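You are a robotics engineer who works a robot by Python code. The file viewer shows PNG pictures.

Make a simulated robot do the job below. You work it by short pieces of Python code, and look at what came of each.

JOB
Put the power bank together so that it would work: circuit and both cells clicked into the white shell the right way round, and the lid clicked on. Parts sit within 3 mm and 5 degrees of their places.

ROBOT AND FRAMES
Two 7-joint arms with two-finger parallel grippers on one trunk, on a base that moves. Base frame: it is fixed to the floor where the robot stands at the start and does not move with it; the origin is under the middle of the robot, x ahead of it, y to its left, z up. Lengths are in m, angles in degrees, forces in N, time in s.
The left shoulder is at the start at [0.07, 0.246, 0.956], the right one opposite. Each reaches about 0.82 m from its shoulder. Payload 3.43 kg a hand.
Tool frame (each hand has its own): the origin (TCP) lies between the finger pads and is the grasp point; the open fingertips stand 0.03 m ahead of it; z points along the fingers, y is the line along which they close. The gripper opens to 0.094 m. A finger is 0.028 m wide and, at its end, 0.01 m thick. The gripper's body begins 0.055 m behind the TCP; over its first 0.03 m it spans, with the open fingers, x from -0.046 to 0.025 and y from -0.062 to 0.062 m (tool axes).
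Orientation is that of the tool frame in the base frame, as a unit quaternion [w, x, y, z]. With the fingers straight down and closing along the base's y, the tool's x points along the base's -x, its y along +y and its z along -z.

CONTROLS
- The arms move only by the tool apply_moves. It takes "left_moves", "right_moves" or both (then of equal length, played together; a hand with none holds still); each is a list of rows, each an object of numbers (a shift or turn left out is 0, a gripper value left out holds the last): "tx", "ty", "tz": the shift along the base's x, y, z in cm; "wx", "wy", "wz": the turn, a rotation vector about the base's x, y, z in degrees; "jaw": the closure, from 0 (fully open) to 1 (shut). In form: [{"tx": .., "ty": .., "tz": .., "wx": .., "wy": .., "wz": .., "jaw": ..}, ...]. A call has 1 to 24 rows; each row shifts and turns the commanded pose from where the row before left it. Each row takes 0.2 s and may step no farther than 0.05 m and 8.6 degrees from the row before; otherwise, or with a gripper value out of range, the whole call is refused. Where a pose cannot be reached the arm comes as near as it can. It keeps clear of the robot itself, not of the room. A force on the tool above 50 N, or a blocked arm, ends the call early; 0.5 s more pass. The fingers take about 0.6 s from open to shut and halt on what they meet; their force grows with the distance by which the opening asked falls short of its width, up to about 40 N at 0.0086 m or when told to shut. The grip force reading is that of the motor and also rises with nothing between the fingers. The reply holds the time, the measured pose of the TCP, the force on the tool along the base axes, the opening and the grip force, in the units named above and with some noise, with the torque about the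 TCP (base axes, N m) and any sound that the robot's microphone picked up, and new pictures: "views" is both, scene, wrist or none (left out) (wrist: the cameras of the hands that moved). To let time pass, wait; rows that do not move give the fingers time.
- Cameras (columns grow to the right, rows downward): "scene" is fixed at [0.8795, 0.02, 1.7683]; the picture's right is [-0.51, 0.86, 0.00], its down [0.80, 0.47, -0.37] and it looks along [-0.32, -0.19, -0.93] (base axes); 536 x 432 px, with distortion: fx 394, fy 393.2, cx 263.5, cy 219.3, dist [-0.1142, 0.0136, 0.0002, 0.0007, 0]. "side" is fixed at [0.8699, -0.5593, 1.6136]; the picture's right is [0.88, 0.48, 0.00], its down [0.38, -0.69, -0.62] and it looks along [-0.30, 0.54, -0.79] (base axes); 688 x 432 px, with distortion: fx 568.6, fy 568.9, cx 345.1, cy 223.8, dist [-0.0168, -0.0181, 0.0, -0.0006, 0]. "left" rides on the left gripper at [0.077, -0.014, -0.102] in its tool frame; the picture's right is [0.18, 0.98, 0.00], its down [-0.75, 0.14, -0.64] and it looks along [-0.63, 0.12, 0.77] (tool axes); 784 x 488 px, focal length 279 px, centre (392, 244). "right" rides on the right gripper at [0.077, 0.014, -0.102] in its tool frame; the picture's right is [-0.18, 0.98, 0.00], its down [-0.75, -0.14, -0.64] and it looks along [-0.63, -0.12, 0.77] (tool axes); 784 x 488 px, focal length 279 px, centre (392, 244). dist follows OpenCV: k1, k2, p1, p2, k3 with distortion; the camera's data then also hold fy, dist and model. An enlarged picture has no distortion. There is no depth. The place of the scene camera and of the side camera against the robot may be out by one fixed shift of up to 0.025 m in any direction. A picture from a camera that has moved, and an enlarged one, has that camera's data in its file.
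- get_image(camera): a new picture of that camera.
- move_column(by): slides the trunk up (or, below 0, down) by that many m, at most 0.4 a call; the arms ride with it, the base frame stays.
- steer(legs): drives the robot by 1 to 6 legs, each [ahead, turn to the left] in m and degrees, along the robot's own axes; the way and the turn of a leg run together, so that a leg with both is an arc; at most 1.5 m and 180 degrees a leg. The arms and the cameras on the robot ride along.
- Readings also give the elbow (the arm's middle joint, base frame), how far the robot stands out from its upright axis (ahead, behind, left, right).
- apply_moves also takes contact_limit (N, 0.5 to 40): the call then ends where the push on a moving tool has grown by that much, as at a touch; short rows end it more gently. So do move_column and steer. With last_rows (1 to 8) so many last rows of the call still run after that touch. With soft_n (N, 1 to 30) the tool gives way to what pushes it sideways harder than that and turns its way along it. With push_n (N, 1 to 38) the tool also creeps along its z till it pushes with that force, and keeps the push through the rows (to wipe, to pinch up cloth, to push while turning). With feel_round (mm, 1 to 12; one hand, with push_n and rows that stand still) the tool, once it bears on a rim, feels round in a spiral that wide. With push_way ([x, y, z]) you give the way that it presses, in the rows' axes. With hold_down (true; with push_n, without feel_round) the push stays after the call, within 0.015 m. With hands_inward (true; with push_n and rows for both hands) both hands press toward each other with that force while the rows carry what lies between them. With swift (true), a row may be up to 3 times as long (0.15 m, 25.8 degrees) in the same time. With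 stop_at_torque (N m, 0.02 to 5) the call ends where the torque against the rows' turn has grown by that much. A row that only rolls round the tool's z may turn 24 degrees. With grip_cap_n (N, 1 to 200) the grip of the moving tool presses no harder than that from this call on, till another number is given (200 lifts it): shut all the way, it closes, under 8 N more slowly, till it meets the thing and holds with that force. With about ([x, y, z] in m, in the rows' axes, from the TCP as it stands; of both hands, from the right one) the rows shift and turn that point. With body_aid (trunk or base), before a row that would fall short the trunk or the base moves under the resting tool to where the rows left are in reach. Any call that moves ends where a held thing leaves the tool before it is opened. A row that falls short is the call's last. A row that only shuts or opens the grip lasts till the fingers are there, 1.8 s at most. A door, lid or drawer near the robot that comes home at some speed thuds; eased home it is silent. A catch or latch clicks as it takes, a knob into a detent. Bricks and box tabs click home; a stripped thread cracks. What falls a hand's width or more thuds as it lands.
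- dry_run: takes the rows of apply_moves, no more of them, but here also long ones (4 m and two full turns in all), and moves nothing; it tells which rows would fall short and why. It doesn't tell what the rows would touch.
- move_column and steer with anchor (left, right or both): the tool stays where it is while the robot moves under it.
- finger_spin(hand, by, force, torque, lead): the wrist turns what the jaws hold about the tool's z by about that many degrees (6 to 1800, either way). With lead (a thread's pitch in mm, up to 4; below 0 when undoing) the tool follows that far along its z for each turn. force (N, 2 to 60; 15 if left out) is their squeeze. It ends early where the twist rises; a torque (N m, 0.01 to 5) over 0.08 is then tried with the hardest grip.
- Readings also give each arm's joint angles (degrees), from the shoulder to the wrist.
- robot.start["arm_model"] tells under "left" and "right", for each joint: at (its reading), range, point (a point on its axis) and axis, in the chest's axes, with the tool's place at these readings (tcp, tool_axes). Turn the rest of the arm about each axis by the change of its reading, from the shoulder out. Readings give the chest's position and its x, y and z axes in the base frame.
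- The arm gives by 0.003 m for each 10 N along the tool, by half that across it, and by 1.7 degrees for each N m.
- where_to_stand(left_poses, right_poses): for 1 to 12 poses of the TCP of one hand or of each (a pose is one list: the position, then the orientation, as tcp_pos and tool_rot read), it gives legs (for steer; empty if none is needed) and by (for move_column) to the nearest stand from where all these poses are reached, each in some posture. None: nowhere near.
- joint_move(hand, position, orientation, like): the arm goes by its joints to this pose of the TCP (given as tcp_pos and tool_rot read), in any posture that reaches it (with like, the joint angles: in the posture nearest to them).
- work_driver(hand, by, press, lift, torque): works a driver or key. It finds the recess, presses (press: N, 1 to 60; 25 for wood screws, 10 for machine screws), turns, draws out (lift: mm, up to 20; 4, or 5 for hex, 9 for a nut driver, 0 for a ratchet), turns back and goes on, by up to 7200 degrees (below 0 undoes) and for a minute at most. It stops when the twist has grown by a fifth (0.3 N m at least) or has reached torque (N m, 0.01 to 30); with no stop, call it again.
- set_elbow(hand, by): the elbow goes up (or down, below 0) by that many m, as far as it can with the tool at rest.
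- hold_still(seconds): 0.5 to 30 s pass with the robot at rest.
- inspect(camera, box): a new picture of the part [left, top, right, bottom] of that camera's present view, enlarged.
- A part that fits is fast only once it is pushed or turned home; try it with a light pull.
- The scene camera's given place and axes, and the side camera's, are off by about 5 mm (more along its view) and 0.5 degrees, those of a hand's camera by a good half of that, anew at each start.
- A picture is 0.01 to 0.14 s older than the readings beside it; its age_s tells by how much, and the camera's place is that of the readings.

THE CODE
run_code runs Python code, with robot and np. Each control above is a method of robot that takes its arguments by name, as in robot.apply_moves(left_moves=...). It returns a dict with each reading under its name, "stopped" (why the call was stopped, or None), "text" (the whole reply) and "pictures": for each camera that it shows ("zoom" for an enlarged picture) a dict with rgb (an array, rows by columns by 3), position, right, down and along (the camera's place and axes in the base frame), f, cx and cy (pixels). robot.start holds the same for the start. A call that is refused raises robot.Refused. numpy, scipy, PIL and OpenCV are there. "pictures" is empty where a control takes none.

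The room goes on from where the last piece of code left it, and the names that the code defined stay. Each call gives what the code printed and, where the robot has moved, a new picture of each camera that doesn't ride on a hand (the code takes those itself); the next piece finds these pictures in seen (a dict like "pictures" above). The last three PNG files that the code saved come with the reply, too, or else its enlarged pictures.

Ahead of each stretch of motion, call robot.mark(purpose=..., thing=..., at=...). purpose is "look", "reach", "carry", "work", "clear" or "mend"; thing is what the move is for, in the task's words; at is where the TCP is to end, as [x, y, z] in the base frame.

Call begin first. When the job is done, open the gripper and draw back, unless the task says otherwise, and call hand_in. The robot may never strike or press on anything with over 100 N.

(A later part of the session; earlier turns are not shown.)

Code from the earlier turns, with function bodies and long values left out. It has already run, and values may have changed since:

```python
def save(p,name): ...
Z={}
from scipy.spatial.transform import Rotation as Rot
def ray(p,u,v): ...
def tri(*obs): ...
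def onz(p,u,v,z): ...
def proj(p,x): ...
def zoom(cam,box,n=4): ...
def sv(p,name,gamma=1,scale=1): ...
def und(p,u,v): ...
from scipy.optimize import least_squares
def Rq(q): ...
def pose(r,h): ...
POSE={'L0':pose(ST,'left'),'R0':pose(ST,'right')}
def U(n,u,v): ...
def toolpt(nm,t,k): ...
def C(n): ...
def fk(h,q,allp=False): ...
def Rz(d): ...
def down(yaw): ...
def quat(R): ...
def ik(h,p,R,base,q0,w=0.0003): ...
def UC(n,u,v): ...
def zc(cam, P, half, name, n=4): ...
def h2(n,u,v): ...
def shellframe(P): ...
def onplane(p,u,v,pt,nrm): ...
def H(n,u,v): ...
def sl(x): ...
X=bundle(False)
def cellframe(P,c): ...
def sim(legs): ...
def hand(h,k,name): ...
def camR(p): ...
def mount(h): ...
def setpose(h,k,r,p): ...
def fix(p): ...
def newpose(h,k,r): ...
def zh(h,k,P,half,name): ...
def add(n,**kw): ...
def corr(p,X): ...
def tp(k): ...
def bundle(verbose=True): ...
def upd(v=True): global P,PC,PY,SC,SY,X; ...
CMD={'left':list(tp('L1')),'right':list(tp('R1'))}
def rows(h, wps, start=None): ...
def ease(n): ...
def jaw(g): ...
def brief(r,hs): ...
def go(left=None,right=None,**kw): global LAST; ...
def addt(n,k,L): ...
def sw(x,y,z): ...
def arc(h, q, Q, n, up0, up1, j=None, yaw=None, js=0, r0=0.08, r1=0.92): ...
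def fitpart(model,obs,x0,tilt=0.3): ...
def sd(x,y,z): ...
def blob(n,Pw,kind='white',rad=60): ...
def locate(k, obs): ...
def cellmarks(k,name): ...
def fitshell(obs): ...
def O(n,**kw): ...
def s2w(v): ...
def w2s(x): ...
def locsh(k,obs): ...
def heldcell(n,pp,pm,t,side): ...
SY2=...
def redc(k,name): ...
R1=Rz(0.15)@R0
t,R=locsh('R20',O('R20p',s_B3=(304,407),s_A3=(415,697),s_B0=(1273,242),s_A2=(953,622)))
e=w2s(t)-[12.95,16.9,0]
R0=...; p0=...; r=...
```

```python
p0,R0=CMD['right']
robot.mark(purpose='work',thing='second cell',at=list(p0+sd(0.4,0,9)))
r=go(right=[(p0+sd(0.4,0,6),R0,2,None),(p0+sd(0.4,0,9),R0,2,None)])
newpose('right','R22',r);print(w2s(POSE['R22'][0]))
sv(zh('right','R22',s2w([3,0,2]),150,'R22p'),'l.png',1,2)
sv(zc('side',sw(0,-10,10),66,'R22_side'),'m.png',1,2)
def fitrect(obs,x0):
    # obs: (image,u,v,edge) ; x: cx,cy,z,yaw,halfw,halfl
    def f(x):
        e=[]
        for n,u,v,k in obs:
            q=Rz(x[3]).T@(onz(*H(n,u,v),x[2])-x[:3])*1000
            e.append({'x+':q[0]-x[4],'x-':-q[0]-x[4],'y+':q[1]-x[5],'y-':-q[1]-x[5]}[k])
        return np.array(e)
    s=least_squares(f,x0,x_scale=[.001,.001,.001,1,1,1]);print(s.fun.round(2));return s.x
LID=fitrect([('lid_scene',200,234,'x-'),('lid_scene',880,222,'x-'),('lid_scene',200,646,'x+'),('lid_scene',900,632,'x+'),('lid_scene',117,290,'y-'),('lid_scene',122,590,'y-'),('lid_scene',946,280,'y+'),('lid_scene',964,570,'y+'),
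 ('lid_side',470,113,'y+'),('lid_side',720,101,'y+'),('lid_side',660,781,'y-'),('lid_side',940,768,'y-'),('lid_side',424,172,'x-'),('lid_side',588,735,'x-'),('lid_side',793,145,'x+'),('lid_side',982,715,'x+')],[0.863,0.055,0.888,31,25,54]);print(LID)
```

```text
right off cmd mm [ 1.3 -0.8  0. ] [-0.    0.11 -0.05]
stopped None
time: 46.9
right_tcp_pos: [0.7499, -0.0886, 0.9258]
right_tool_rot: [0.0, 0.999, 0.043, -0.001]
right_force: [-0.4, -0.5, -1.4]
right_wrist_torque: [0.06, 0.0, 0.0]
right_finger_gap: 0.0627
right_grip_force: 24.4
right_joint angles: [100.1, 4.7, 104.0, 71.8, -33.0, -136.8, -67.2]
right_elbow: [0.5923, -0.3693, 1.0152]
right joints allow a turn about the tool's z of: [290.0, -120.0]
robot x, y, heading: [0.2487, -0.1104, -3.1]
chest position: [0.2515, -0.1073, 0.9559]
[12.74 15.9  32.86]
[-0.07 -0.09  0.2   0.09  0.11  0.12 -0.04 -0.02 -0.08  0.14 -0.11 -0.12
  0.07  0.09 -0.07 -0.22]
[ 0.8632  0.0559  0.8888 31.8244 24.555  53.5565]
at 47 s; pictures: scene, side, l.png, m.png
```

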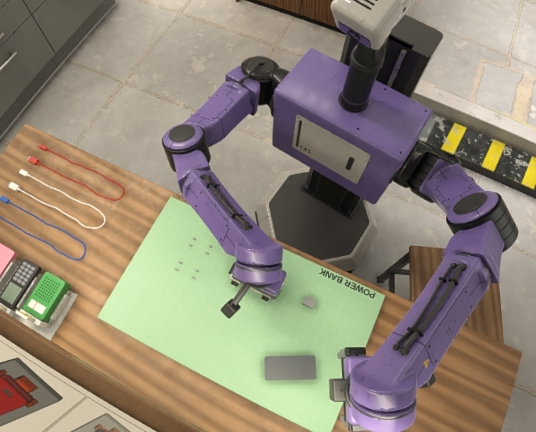

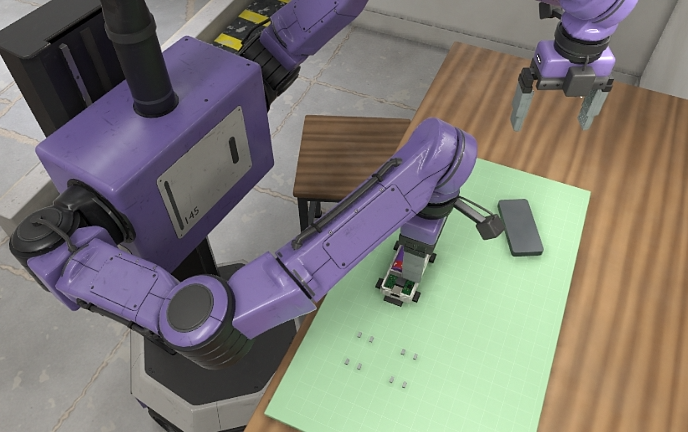

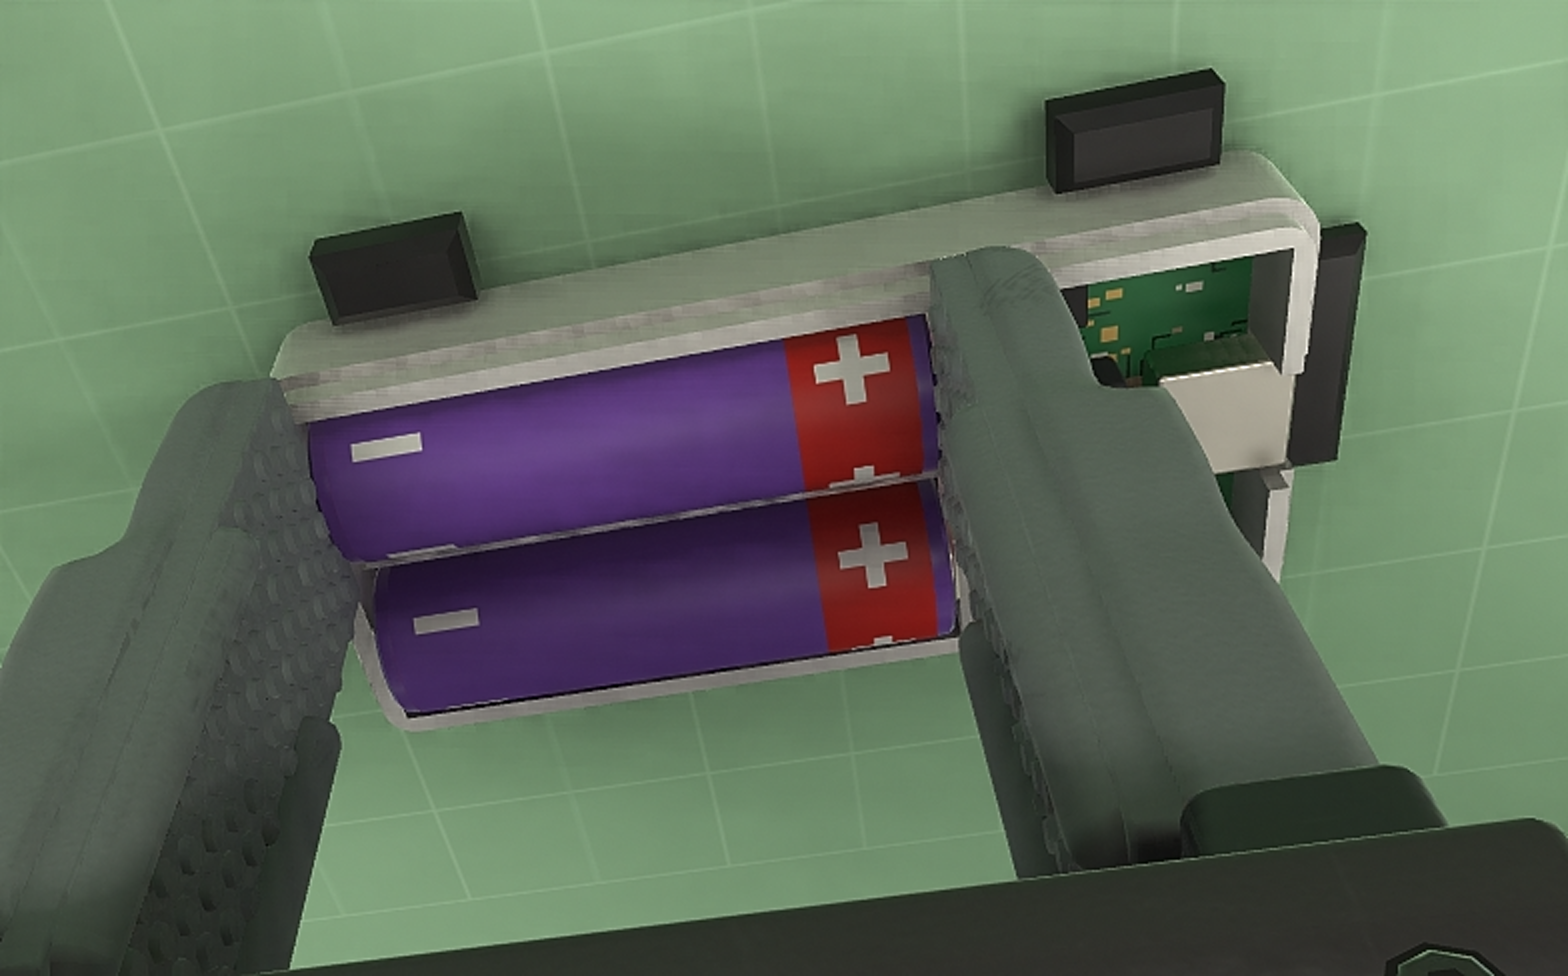

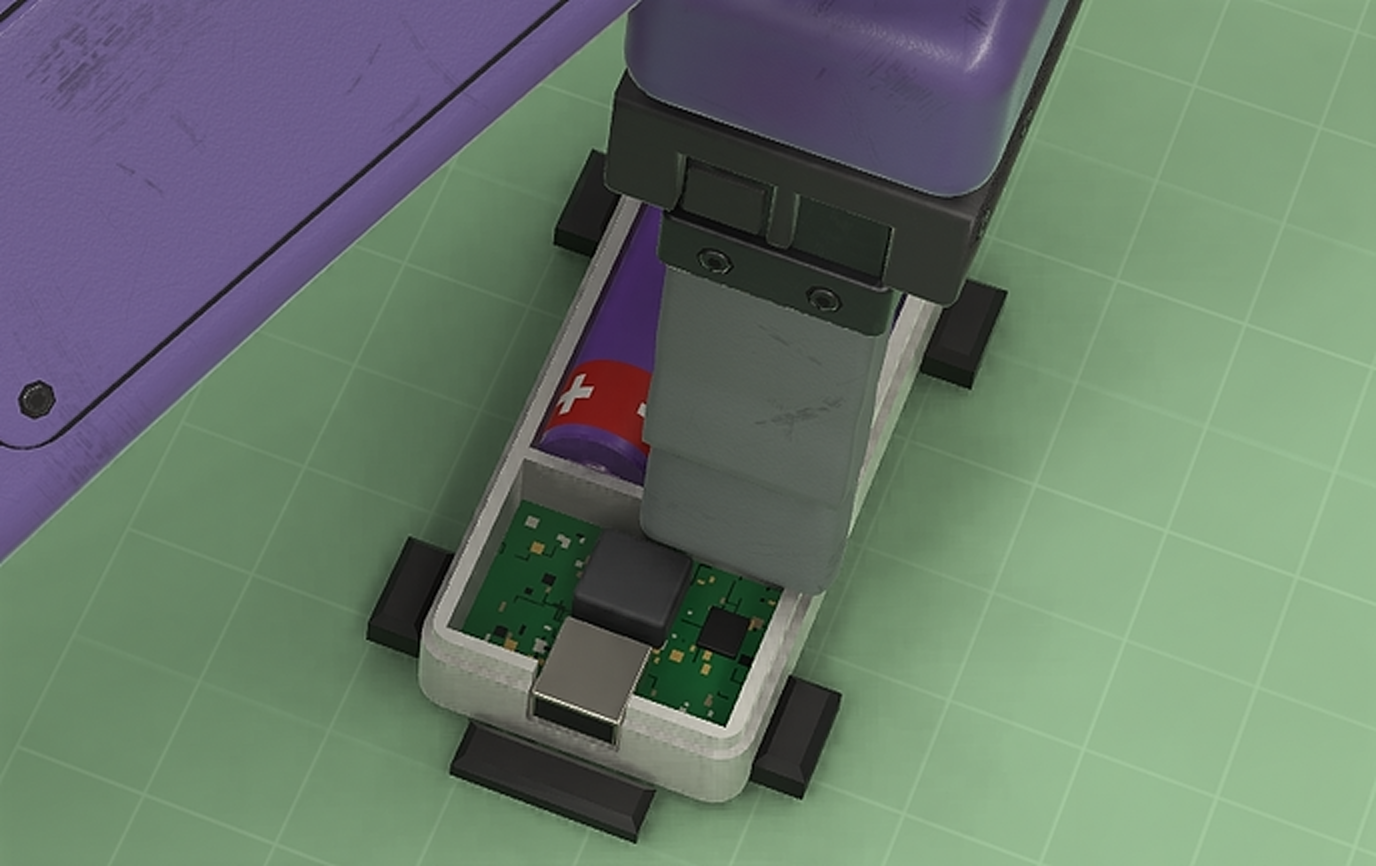

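```python
p0,R0=CMD['right']
robot.mark(purpose='clear',thing='second cell',at=[0.70,-0.42,1.03])
r=go(right=[(p0+sd(0,0,-2.8),R0,2,None),(p0+sd(0,0,-2.8),R0,1,jaw(0.08))])
gl=np.array([LID[0],LID[1],0.9108]);Rl=down(LID[3]-90)
RW=arc('right',[0.70,-0.42,1.03],down(150),13,0.10,0.0,r0=0.15,r1=1)
LW=arc('left',gl+[0,0,0.016],Rl,10,0.0,0.05,j=jaw(0.068))+[(gl,Rl,3,None,[1,1,.4])]
d=robot.dry_run(left_moves=rows('left',LW)[0],right_moves=rows('right',RW)[0])['text'];print(d)
print(ik('right',[0.70,-0.42,1.03],down(150),(0.2515,-0.107,-3.1,0.956),np.array(r['right_joint angles'])))
if r['right_finger_gap']>0.07 and d.startswith('every row'):
    robot.mark(purpose='reach',thing='lid',at=list(gl))
    r=go(left=LW,right=RW)
    sv(newpose('left','L3',r),'k.png')
    sv(zc('side',sw(0,0,0),66,'sh_side4'),'m.png',1,2)
    sv(zc('side',LID[:3],66,'L3_side'),'l.png',0.8,2)
```

```text
right off cmd mm [0.8 0.6 1.7] [-0.    0.11 -0.05]
stopped None
time: 47.7
right_tcp_pos: [0.7494, -0.0872, 0.9247]
right_tool_rot: [0.0, 0.999, 0.043, -0.001]
right_force: [-0.3, -0.8, 0.3]
right_wrist_torque: [0.02, 0.0, 0.01]
right_finger_gap: 0.0801
right_grip_force: 0.1
right_joint angles: [99.9, 4.7, 104.0, 71.9, -33.3, -136.5, -67.3]
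right_elbow: [0.5927, -0.3654, 1.0135]
right joints allow a turn about the tool's z of: [290.0, -120.0]
robot x, y, heading: [0.2487, -0.1104, -3.1]
chest position: [0.2515, -0.1073, 0.956]
every row is in reach
(array([ 125.7588,   54.9862,   87.3848,   92.1238,   -1.1696, -154.8272,
        -45.2937]), np.float64(2.681950711582977e-05), array([ 0.4511, -0.5848,  1.0663]))
left off cmd mm [-0.6 -1.2 -1.5] [-0.09  0.31  0.02]
right off cmd mm [-0.5 -0.2  1. ] [0.25 0.05 0.09]
stopped None
time: 50.8
left_tcp_pos: [0.8626, 0.0547, 0.9093]
left_tool_rot: [-0.002, 0.486, 0.874, -0.002]
left_force: [-0.4, 0.4, 0.4]
left_wrist_torque: [0.04, -0.01, 0.0]
left_finger_gap: 0.068
left_grip_force: 0.0
left_joint angles: [136.9, 11.9, 26.9, 66.7, 1.0, -93.0, -7.9]
left_elbow: [0.5527, 0.1719, 1.1465]
right_tcp_pos: [0.6995, -0.4202, 1.031]
right_tool_rot: [-0.002, 0.966, -0.258, -0.001]
right_force: [-0.8, -0.1, -0.4]
right_wrist_torque: [-0.03, 0.01, -0.01]
right_finger_gap: 0.0801
right_grip_force: 0.1
right_joint angles: [133.9, 54.2, 76.8, 91.8, -4.7, -145.8, -55.0]
right_elbow: [0.445, -0.5827, 1.0855]
left joints allow a turn about the tool's z of: [220.0, -200.0]
right joints allow a turn about the tool's z of: [270.0, -130.0]
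robot x, y, heading: [0.2487, -0.1104, -3.1]
chest position: [0.2514, -0.1075, 0.9552]
at 51 s; pictures: scene, side, k.png, m.png, l.png
```

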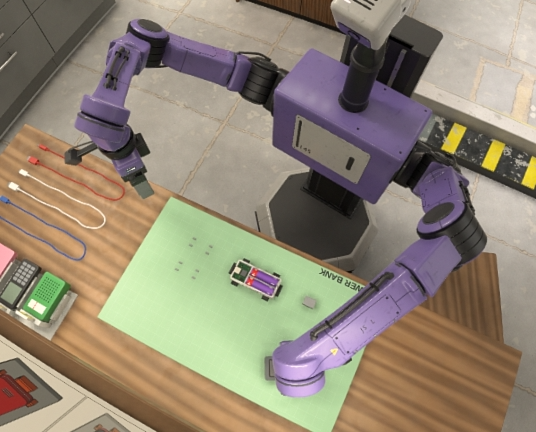

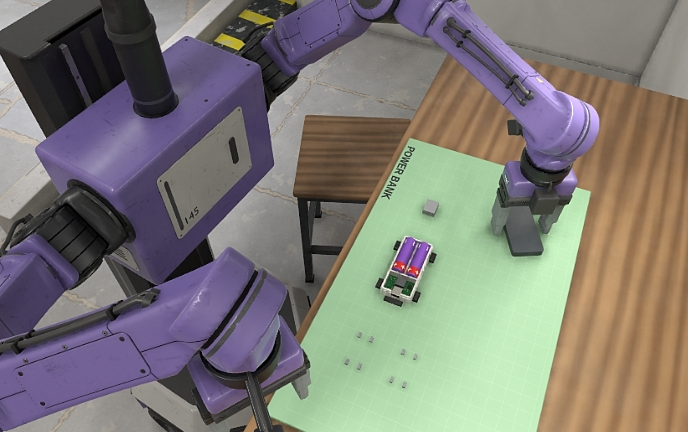

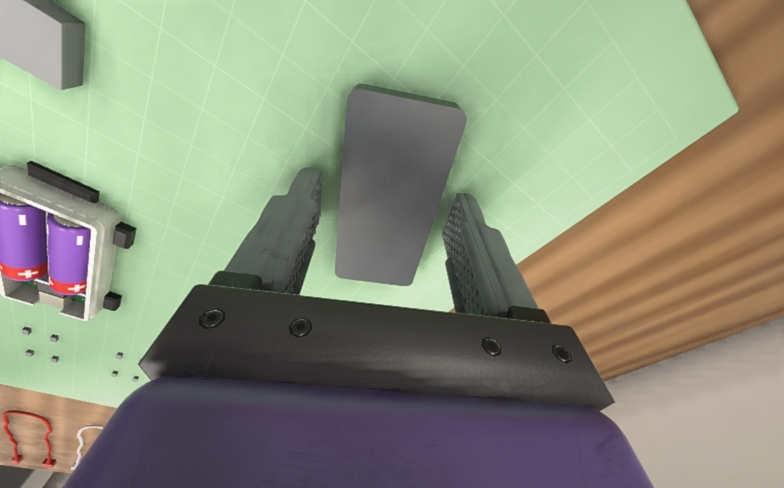

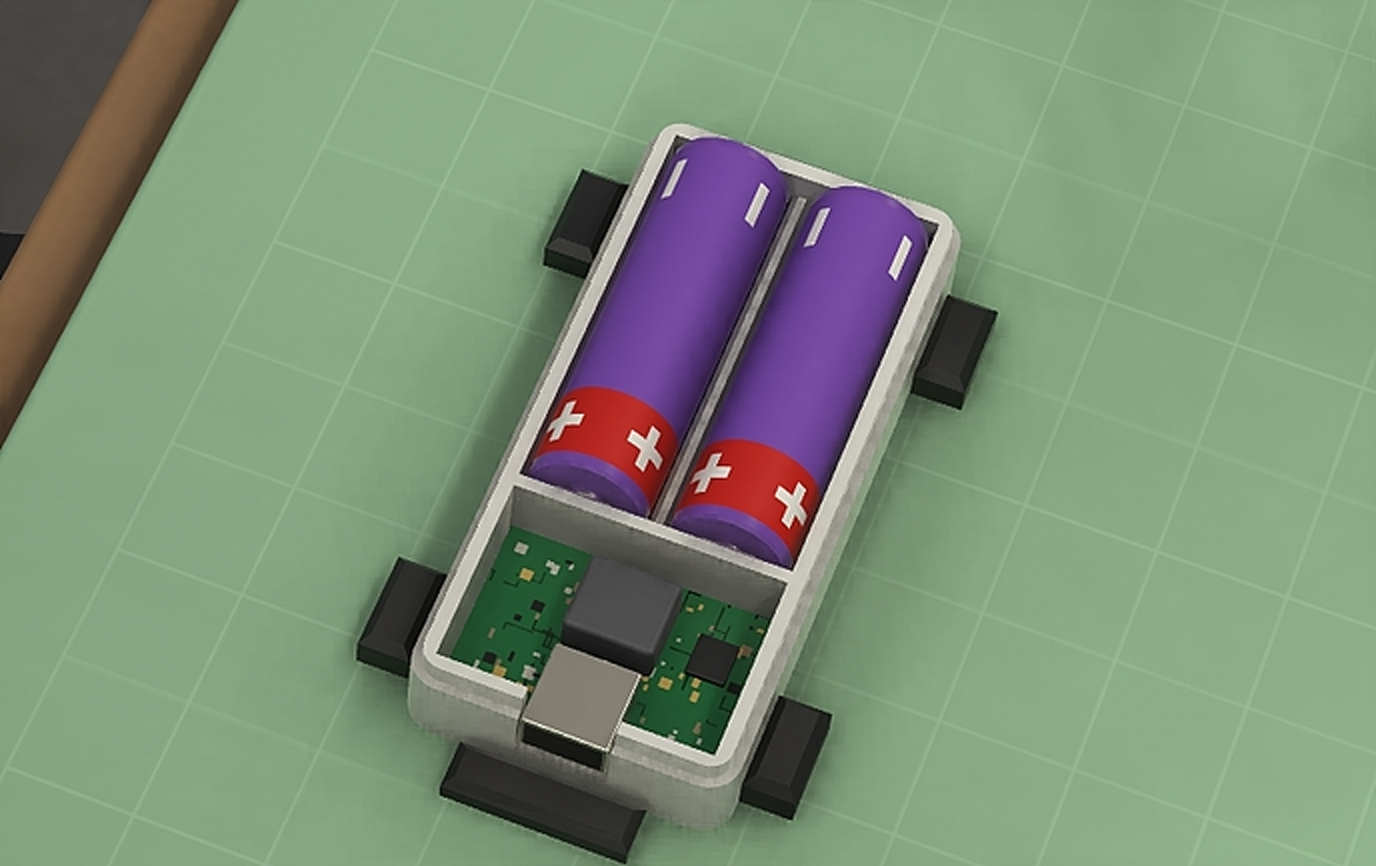

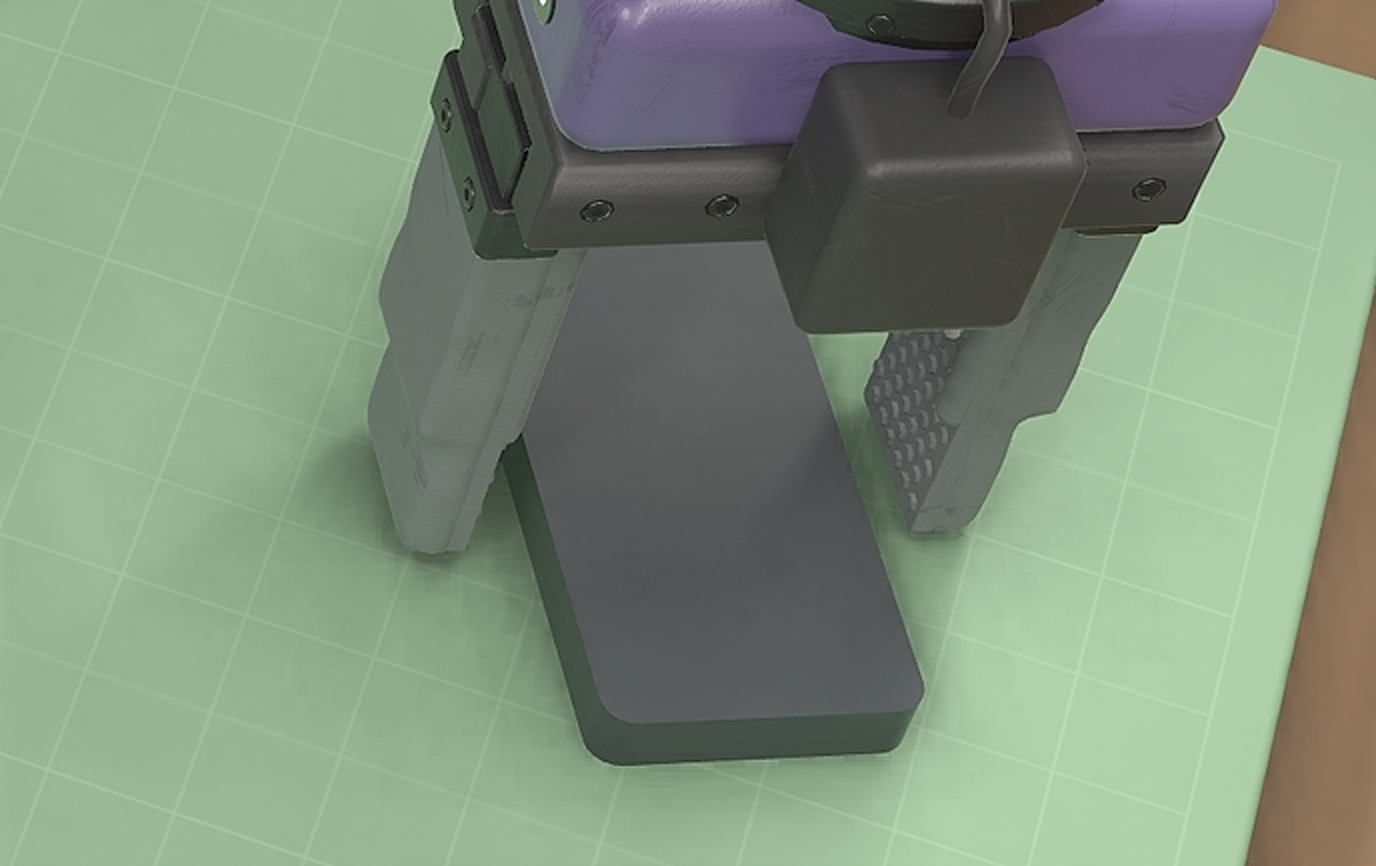

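```python
sv(zc('scene',[0.738,-0.105,0.89],32,'sh_scene4'),'k.png',1.0,2)
z=zoom('left',[200,60,590,303],2);z.update(cam='left',pose='L3');Z['L3p']=fix(z);sv(z,'l.png',0.8,2)
addt('L3_side','L3',[(596,211,'s0'),(722,206,'s1'),(1149,189,'s3')])
upd()
t,R=tp('L3');print(Rz(LID[3]).T@(t-LID[:3])*1000,Rot.from_matrix(R@Rl.T).as_rotvec(degrees=True))
```

```text
t-+ fr_side [-2.7623  0.4036]
cost 68.03910337755038 303
[[ 2.0294 -2.9618 -3.5062  0.4736 -0.2481  0.209 ]
 [-0.5635  1.6221  2.3112  0.0108 -0.0246 -0.0735]
 [ 1.5628  2.505   3.7063 -0.0721  0.1455  0.2042]
 [-1.0495  2.4478  1.8376  0.1586 -0.0588  0.2603]] [ 0.0142 -0.012  -0.01  ] [0.0395 0.0217 0.0242 0.064  0.0136 0.0299 0.    ]
L0 [-0.64  0.29  0.01] [ 0.02 -0.05 -0.01]
R0 [0.46 0.27 0.61] [ 0.02 -0.02  0.02]
L1 [-0.21 -0.38 -0.71] [-0.01  0.03 -0.02]
R1 [ 0.32  0.01 -0.04] [-0.01 -0.01 -0.02]
R2 [-0.36 -0.42  0.17] [ 0.04  0.04 -0.04]
L2 [-0. -0.  0.] [ 0. -0. -0.]
R3 [ 0.  0. -0.] [-0.  0. -0.]
R4 [ 0.17  0.3  -0.13] [-0.   -0.01  0.02]
R5 [-0. -0. -0.] [-0.  0. -0.]
R6 [-0. -0. -0.] [-0. -0.  0.]
R7 [-0. -0. -0.] [-0. -0. -0.]
R8 [ 0.15 -0.26 -0.08] [-0.   -0.    0.05]
R9 [-0.  0.  0.] [ 0. -0. -0.]
R10 [-0.  0.  0.] [ 0.  0. -0.]
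R11 [ 0. -0. -0.] [ 0. -0. -0.]
R12 [0. 0. 0.] [0. 0. 0.]
R13 [-0. -0. -0.] [-0.  0. -0.]
R14 [-0.  0. -0.] [-0.  0. -0.]
R15 [-0.  0. -0.] [-0.  0.  0.]
R16 [ 0. -0. -0.] [-0. -0. -0.]
R17 [ 0.  0. -0.] [-0.  0. -0.]
R18 [-0.  0.  0.] [0. 0. 0.]
R19 [0. 0. 0.] [-0.  0.  0.]
R20 [ 0. -0.  0.] [ 0. -0. -0.]
R21 [ 0. -0.  0.] [-0. -0. -0.]
R22 [-0.  0.  0.] [-0. -0. -0.]
L3 [0.03 0.17 0.14] [-0.  0.  0.]
shell [ 0.7375 -0.1056  0.8926] 4.974878316632252 pcb [ 0.8271 -0.1763  0.8791] -9.593818938457167
[-0.4698 -0.3581 21.3903] [-0.0367  0.3606 -0.0027]
at 51 s; pictures: k.png, l.png
```

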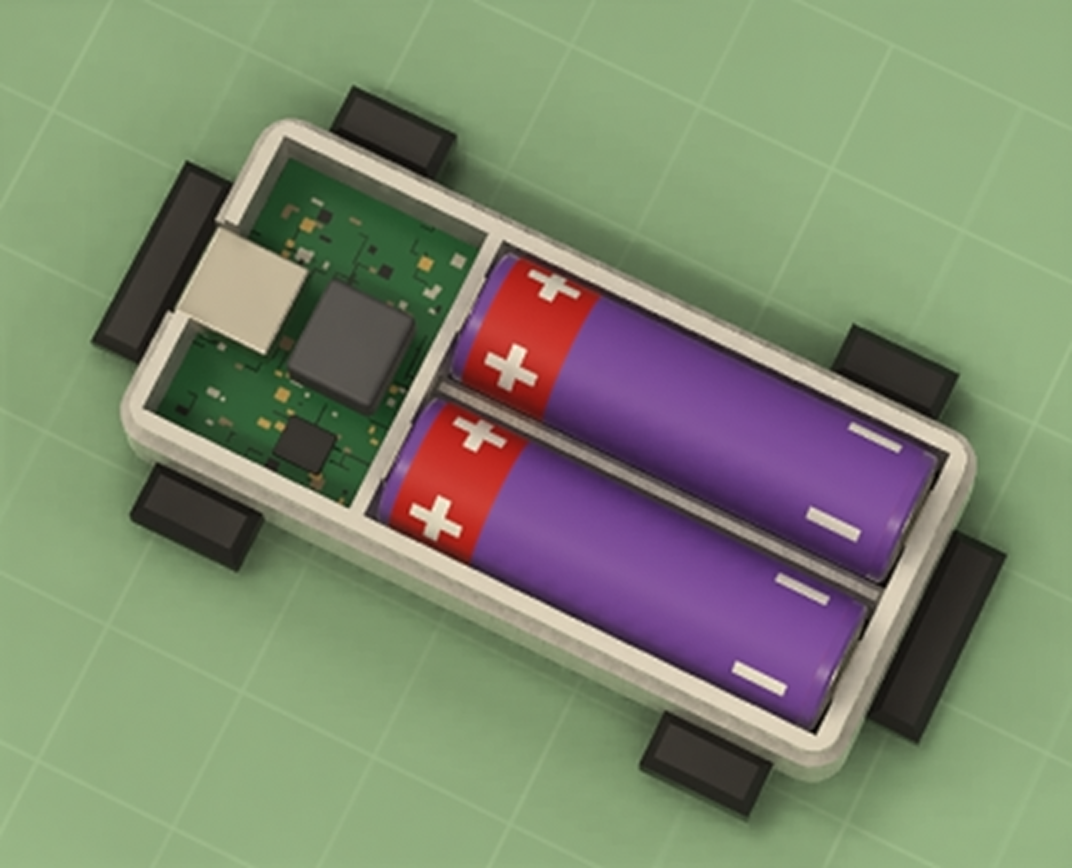

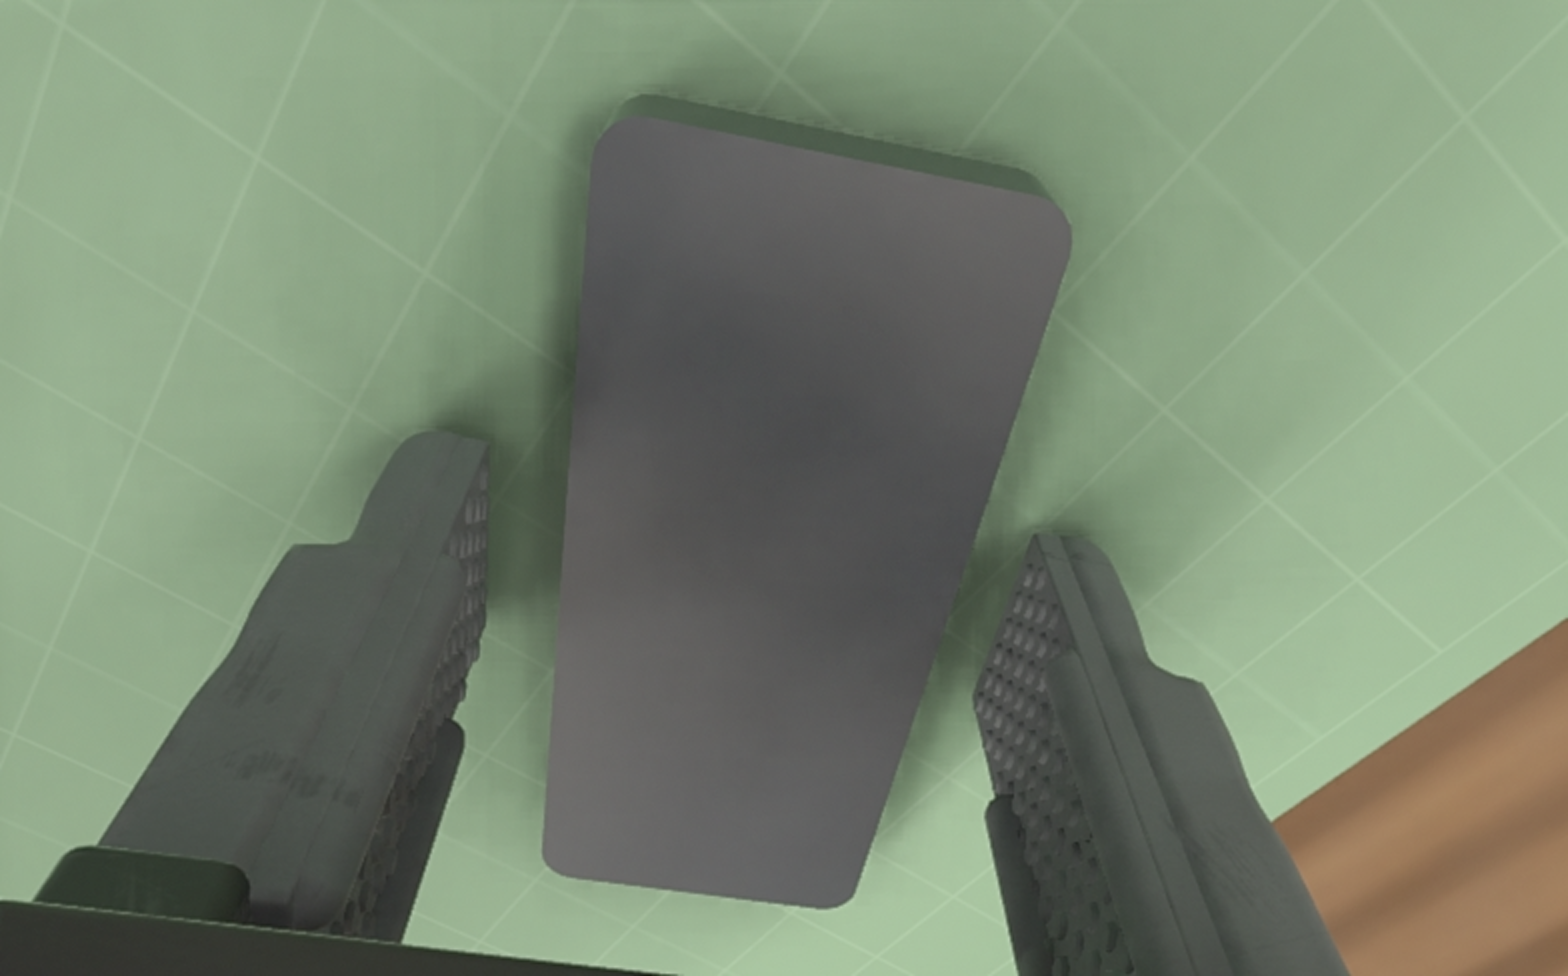

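```python
SC2,SY2=fitshell(O('sh_scene4',s_A0=(285,137),s_B0=(141,409),s_A1=(489,234),s_B1=(349,509),s_B2=(364,516),s_A3=(950,454),s_B3=(818,736))+O('sh_side4',s_A0=(437,653),s_B0=(716,755),s_A1=(514,485),s_B1=(788,583),s_A3=(676,135),s_B3=(939,225)))
ok=True
for nm,a,b in[('A+',(510,367),(647,448)),('A-',(833,524),(758,205)),('B+',(436,518),(793,505)),('B-',(759,678),(901,258)),('pw',(458,261),(521,548)),('py2',(282,395),(665,683)),('usb4',(222,226),(523,718)),('usb3',(176,310),(609,750))]:
    x=w2s(tri(H('sh_scene4',*a),H('sh_side4',*b))[0]);print(nm,x)
    ok&=x[2]<(4 if nm[0] in'AB' else -9.5 if nm[0]=='p' else -3)
print(fitrect([('L3p',590,180,'x-'),('L3p',544,820,'x-'),('L3p',1062,277,'x+'),('L3p',865,868,'x+'),('L3p',680,123,'y+'),('L3p',1000,188,'y+'),('L3p',600,882,'y-'),('L3p',800,907,'y-'),('L3_side',660,722,'y-'),('L3_side',880,712,'y-'),('L3_side',527,445,'x-'),('L3_side',597,685,'x-'),('L3_side',813,352,'x+'),('L3_side',917,665,'x+')],LID),LID)
if ok:
    gl=gl+[0.0003,0.0003,0]
    r=go(left=[(gl,Rl,1,1.0)],grip_cap_n=36)
    LW=arc('left',s2w([0,0,33+9.5]),down(SY2-90),11,0.07,0.04)
    d=robot.dry_run(left_moves=rows('left',LW+[(s2w([0,0,18]),down(SY2-90),2,None)])[0])['text'];print(d)
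    if d.startswith('every row') and r['left_grip_force']>15 and 0.045<r['left_finger_gap']<0.05:
        robot.mark(purpose='carry',thing='lid',at=list(s2w([0,0,29])))
        r=go(left=LW);newpose('left','L4',r)
        z=zoom('left',[200,60,590,303],2);z.update(cam='left',pose='L4');Z['L4p']=fix(z);sv(z,'l.png',0.8,2)
        sv(zc('side',sw(0,-15,8),60,'L4_side'),'m.png',0.8,2)
```

```text
shell [0.5758 0.67   0.0781] res [-0.4  0.   0.9 -0.1 -0.2 -0.1  0.2 -0.3  0.  -0.1  0.1 -0.2 -0.4 -0.4
  0.2  0.3 -0.3  0.3  0.4  0.1 -0.   0.1  0.4 -0.1  0.5 -0.5]
A+ [-4.94 -7.71  3.73]
A- [-4.73 39.9   3.17]
B+ [17.27 -7.67  2.41]
B- [17.68 39.81  2.31]
pw [-17.8  -22.22 -10.07]
py2 [  9.07 -35.33 -10.06]
usb4 [ -6.74 -52.29  -4.1 ]
usb3 [  6.24 -52.51  -3.83]
[ 0.07  0.22 -0.14 -0.01  0.02 -0.02 -0.06 -0.04  0.01  0.09 -0.19 -0.11
  0.16 -0.01]
[ 0.863   0.0559  0.8887 31.9206 24.4691 53.5397] [ 0.8632  0.0559  0.8888 31.8244 24.555  53.5565]
left off cmd mm [-1.1 -0.1 -1.1] [-0.09  0.31  0.02]
stopped None
time: 51.9
left_tcp_pos: [0.8624, 0.0561, 0.9097]
left_tool_rot: [-0.002, 0.486, 0.874, -0.002]
left_force: [0.2, 1.1, -0.1]
left_wrist_torque: [0.01, 0.0, 0.0]
left_finger_gap: 0.0481
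left_grip_force: 35.4
left_joint angles: [136.9, 12.0, 26.8, 66.8, 1.0, -93.0, -7.9]
left_elbow: [0.5526, 0.1703, 1.1454]
left joints allow a turn about the tool's z of: [220.0, -200.0]
robot x, y, heading: [0.2487, -0.1104, -3.1]
chest position: [0.2515, -0.1075, 0.9552]
every row is in reach
left off cmd mm [ 0.1 -1.  -0.6] [-0.25  0.23  0.05]
stopped None
time: 54.6
left_tcp_pos: [0.7381, -0.1059, 0.9345]
left_tool_rot: [0.0, 0.675, 0.738, -0.003]
left_force: [-1.0, 0.2, 0.6]
left_wrist_torque: [-0.03, -0.02, 0.01]
left_finger_gap: 0.0481
left_grip_force: 35.5
left_joint angles: [148.4, 4.4, 42.7, 85.8, 1.2, -87.9, -12.0]
left_elbow: [0.5053, 0.129, 1.1907]
left joints allow a turn about the tool's z of: [230.0, -120.0]
robot x, y, heading: [0.2487, -0.1104, -3.1]
chest position: [0.2515, -0.1076, 0.9552]
at 55 s; pictures: scene, side, l.png, m.png
```

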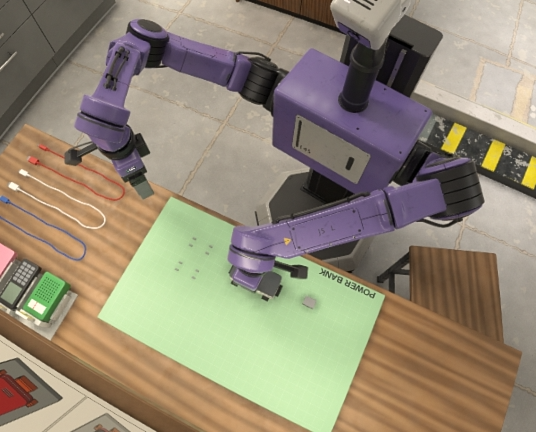

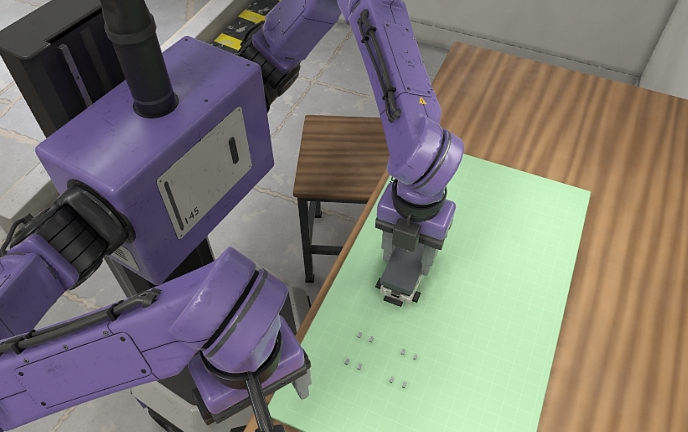

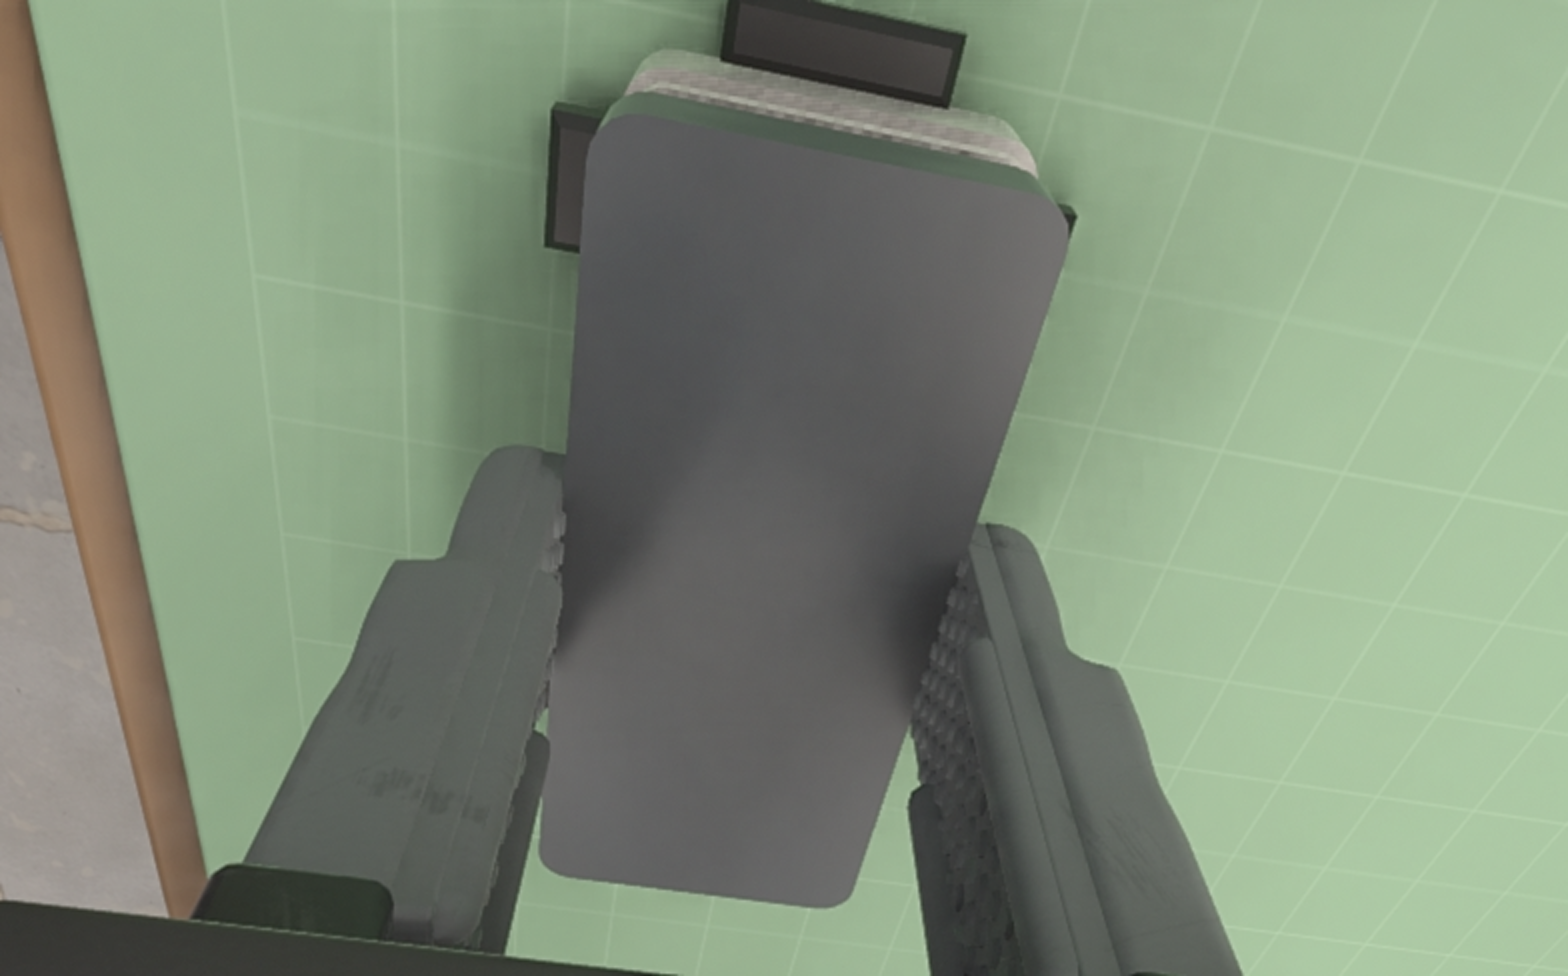

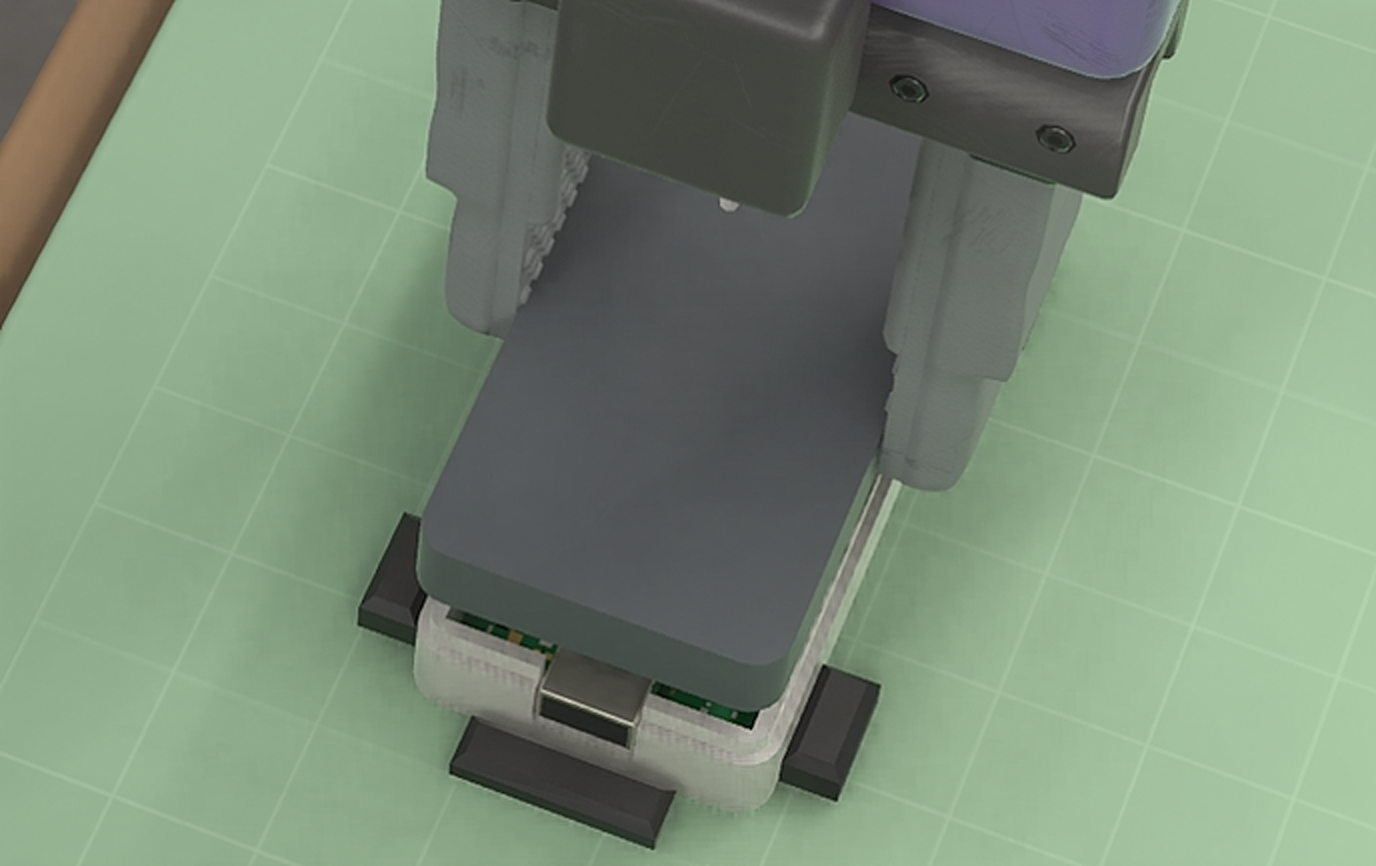

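```python
sv(zc('scene',sw(0,10,10),32,'L4_scene'),'k.png',0.7,2)
z=zoom('left',[320,50,490,156],2);z.update(cam='left',pose='L4');Z['L4q']=fix(z);sv(z,'l.png',0.8,2)
```

```text
at 55 s; pictures: k.png, l.png
```

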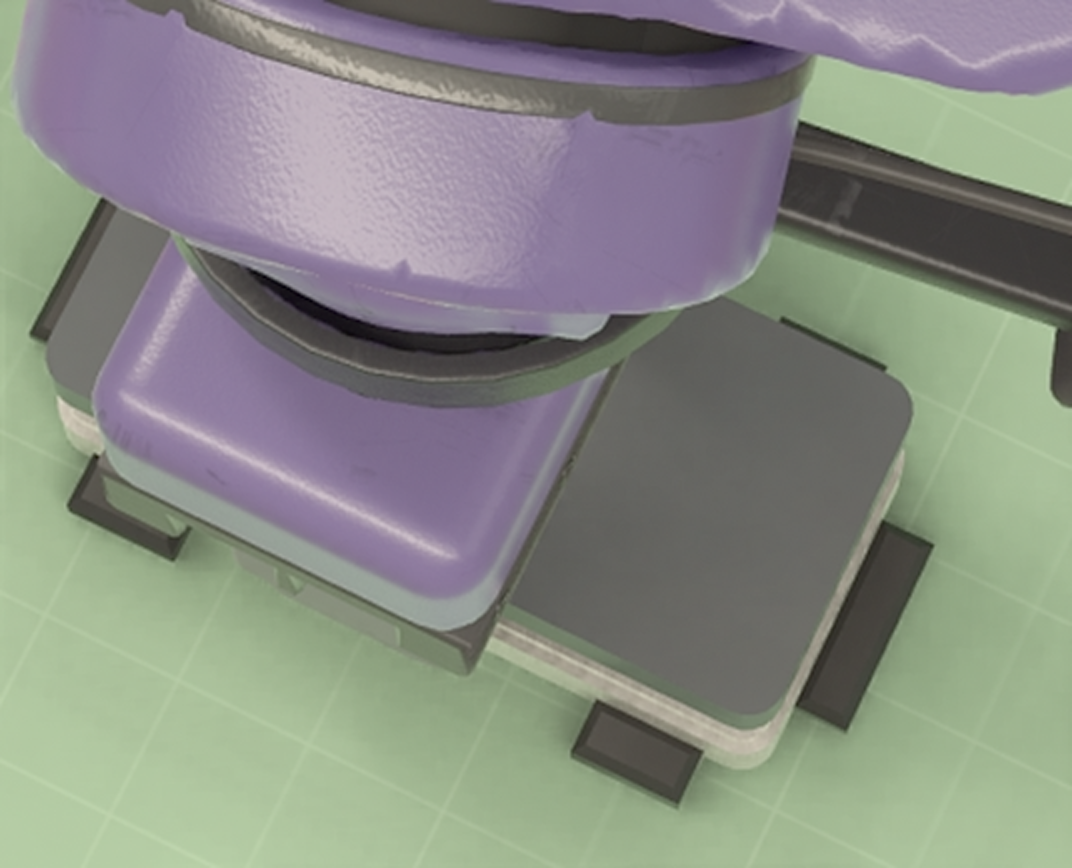

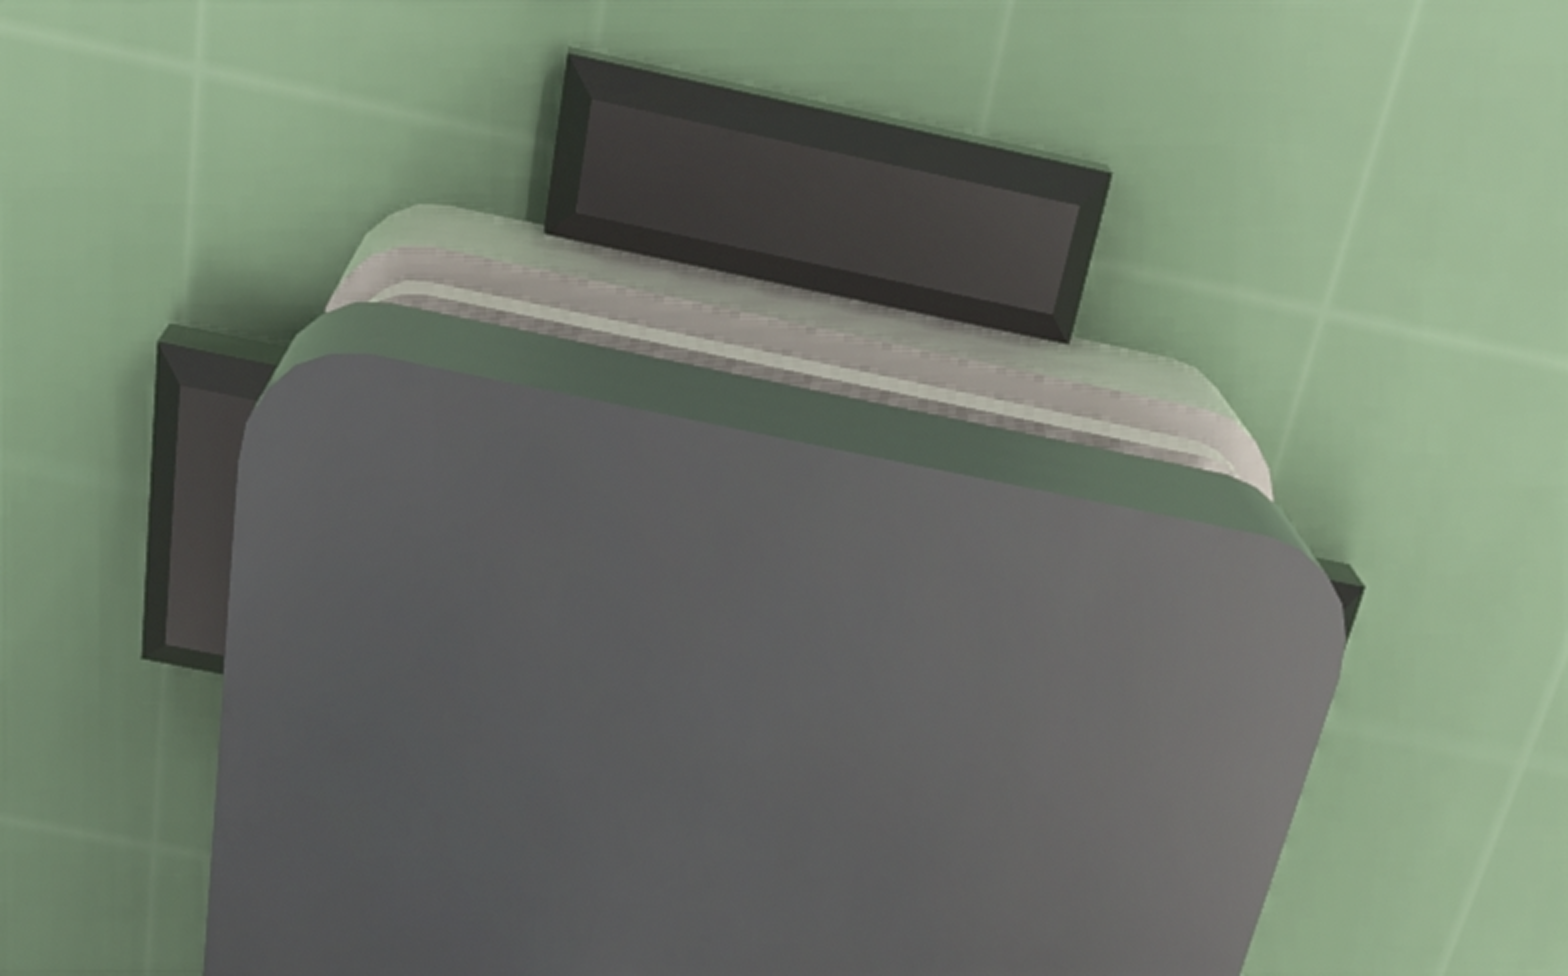

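```python
def fitlid(obs,z0=20):
    def f(x):
        R=Rz(SY2)@Rot.from_rotvec(x[3:],degrees=True).as_matrix();t=s2w(x[:3]);e=[]
        for n,u,v,k in obs:
            q=R.T@(onplane(*H(n,u,v),t,R[:,2])-t)*1000
            e.append({'x+':q[0]-24.52,'x-':-q[0]-24.52,'y+':q[1]-53.55,'y-':-q[1]-53.55}[k])
        return np.r_[e,x[3:5]*0.4]
    s=least_squares(f,[0,0,z0,0,0,0]);print(s.fun.round(2));return s.x
ob=[('L4_scene',745,306,'x-'),('L4_scene',880,371,'x-'),('L4_scene',540,615,'x+'),('L4_scene',710,701,'x+'),('L4_scene',902,447,'y+'),('L4_scene',792,676,'y+'),('L4_scene',60,325,'y-'),('L4_scene',110,222,'y-'),
 ('L4_side',500,343,'x-'),('L4_side',432,492,'x-'),('L4_side',465,562,'y-'),('L4_side',730,658,'y-'),('L4_side',799,628,'x+'),('L4_side',870,455,'x+')]
print(fitlid(ob))
print(fitlid([('L4q',236,490,'x-'),('L4p',541,820,'x-'),('L4q',1330,715,'x+'),('L4p',862,868,'x+'),('L4q',430,364,'y+'),('L4q',1220,523,'y+'),('L4p',600,881,'y-'),('L4p',800,906,'y-')]))
print('tool read',w2s(POSE['L4'][0]),'cmd',w2s(CMD['left'][0]))
t,R=tp('L4')
for u,v,nm in[(909,89,'s2'),(1056,138,'s3')]:print(proj(C('L4_side'),t+R@toolpt(nm,X['t'],'L4'))*2+.5-[u,v])
```

```text
[-0.1  -0.18 -0.3   0.08 -0.02 -0.16 -0.32  0.19  0.17 -0.11  0.   -0.05
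  0.14 -0.15 -0.06 -0.09]
[-1.0257  0.0179 20.6625 -0.1479 -0.2165 -0.0944]
[-0.02  0.03 -0.02  0.03 -0.02  0.02 -0.01  0.   -0.02 -0.  ]
[-0.2987  0.1428 20.5062 -0.0536 -0.0122  0.073 ]
tool read [-0.13 -0.57 41.63] cmd [ 0.   0.  42.5]
[7.3106 2.2298]
[7.544 3.48 ]
at 55 s; pictures: none, as the robot has not moved
```

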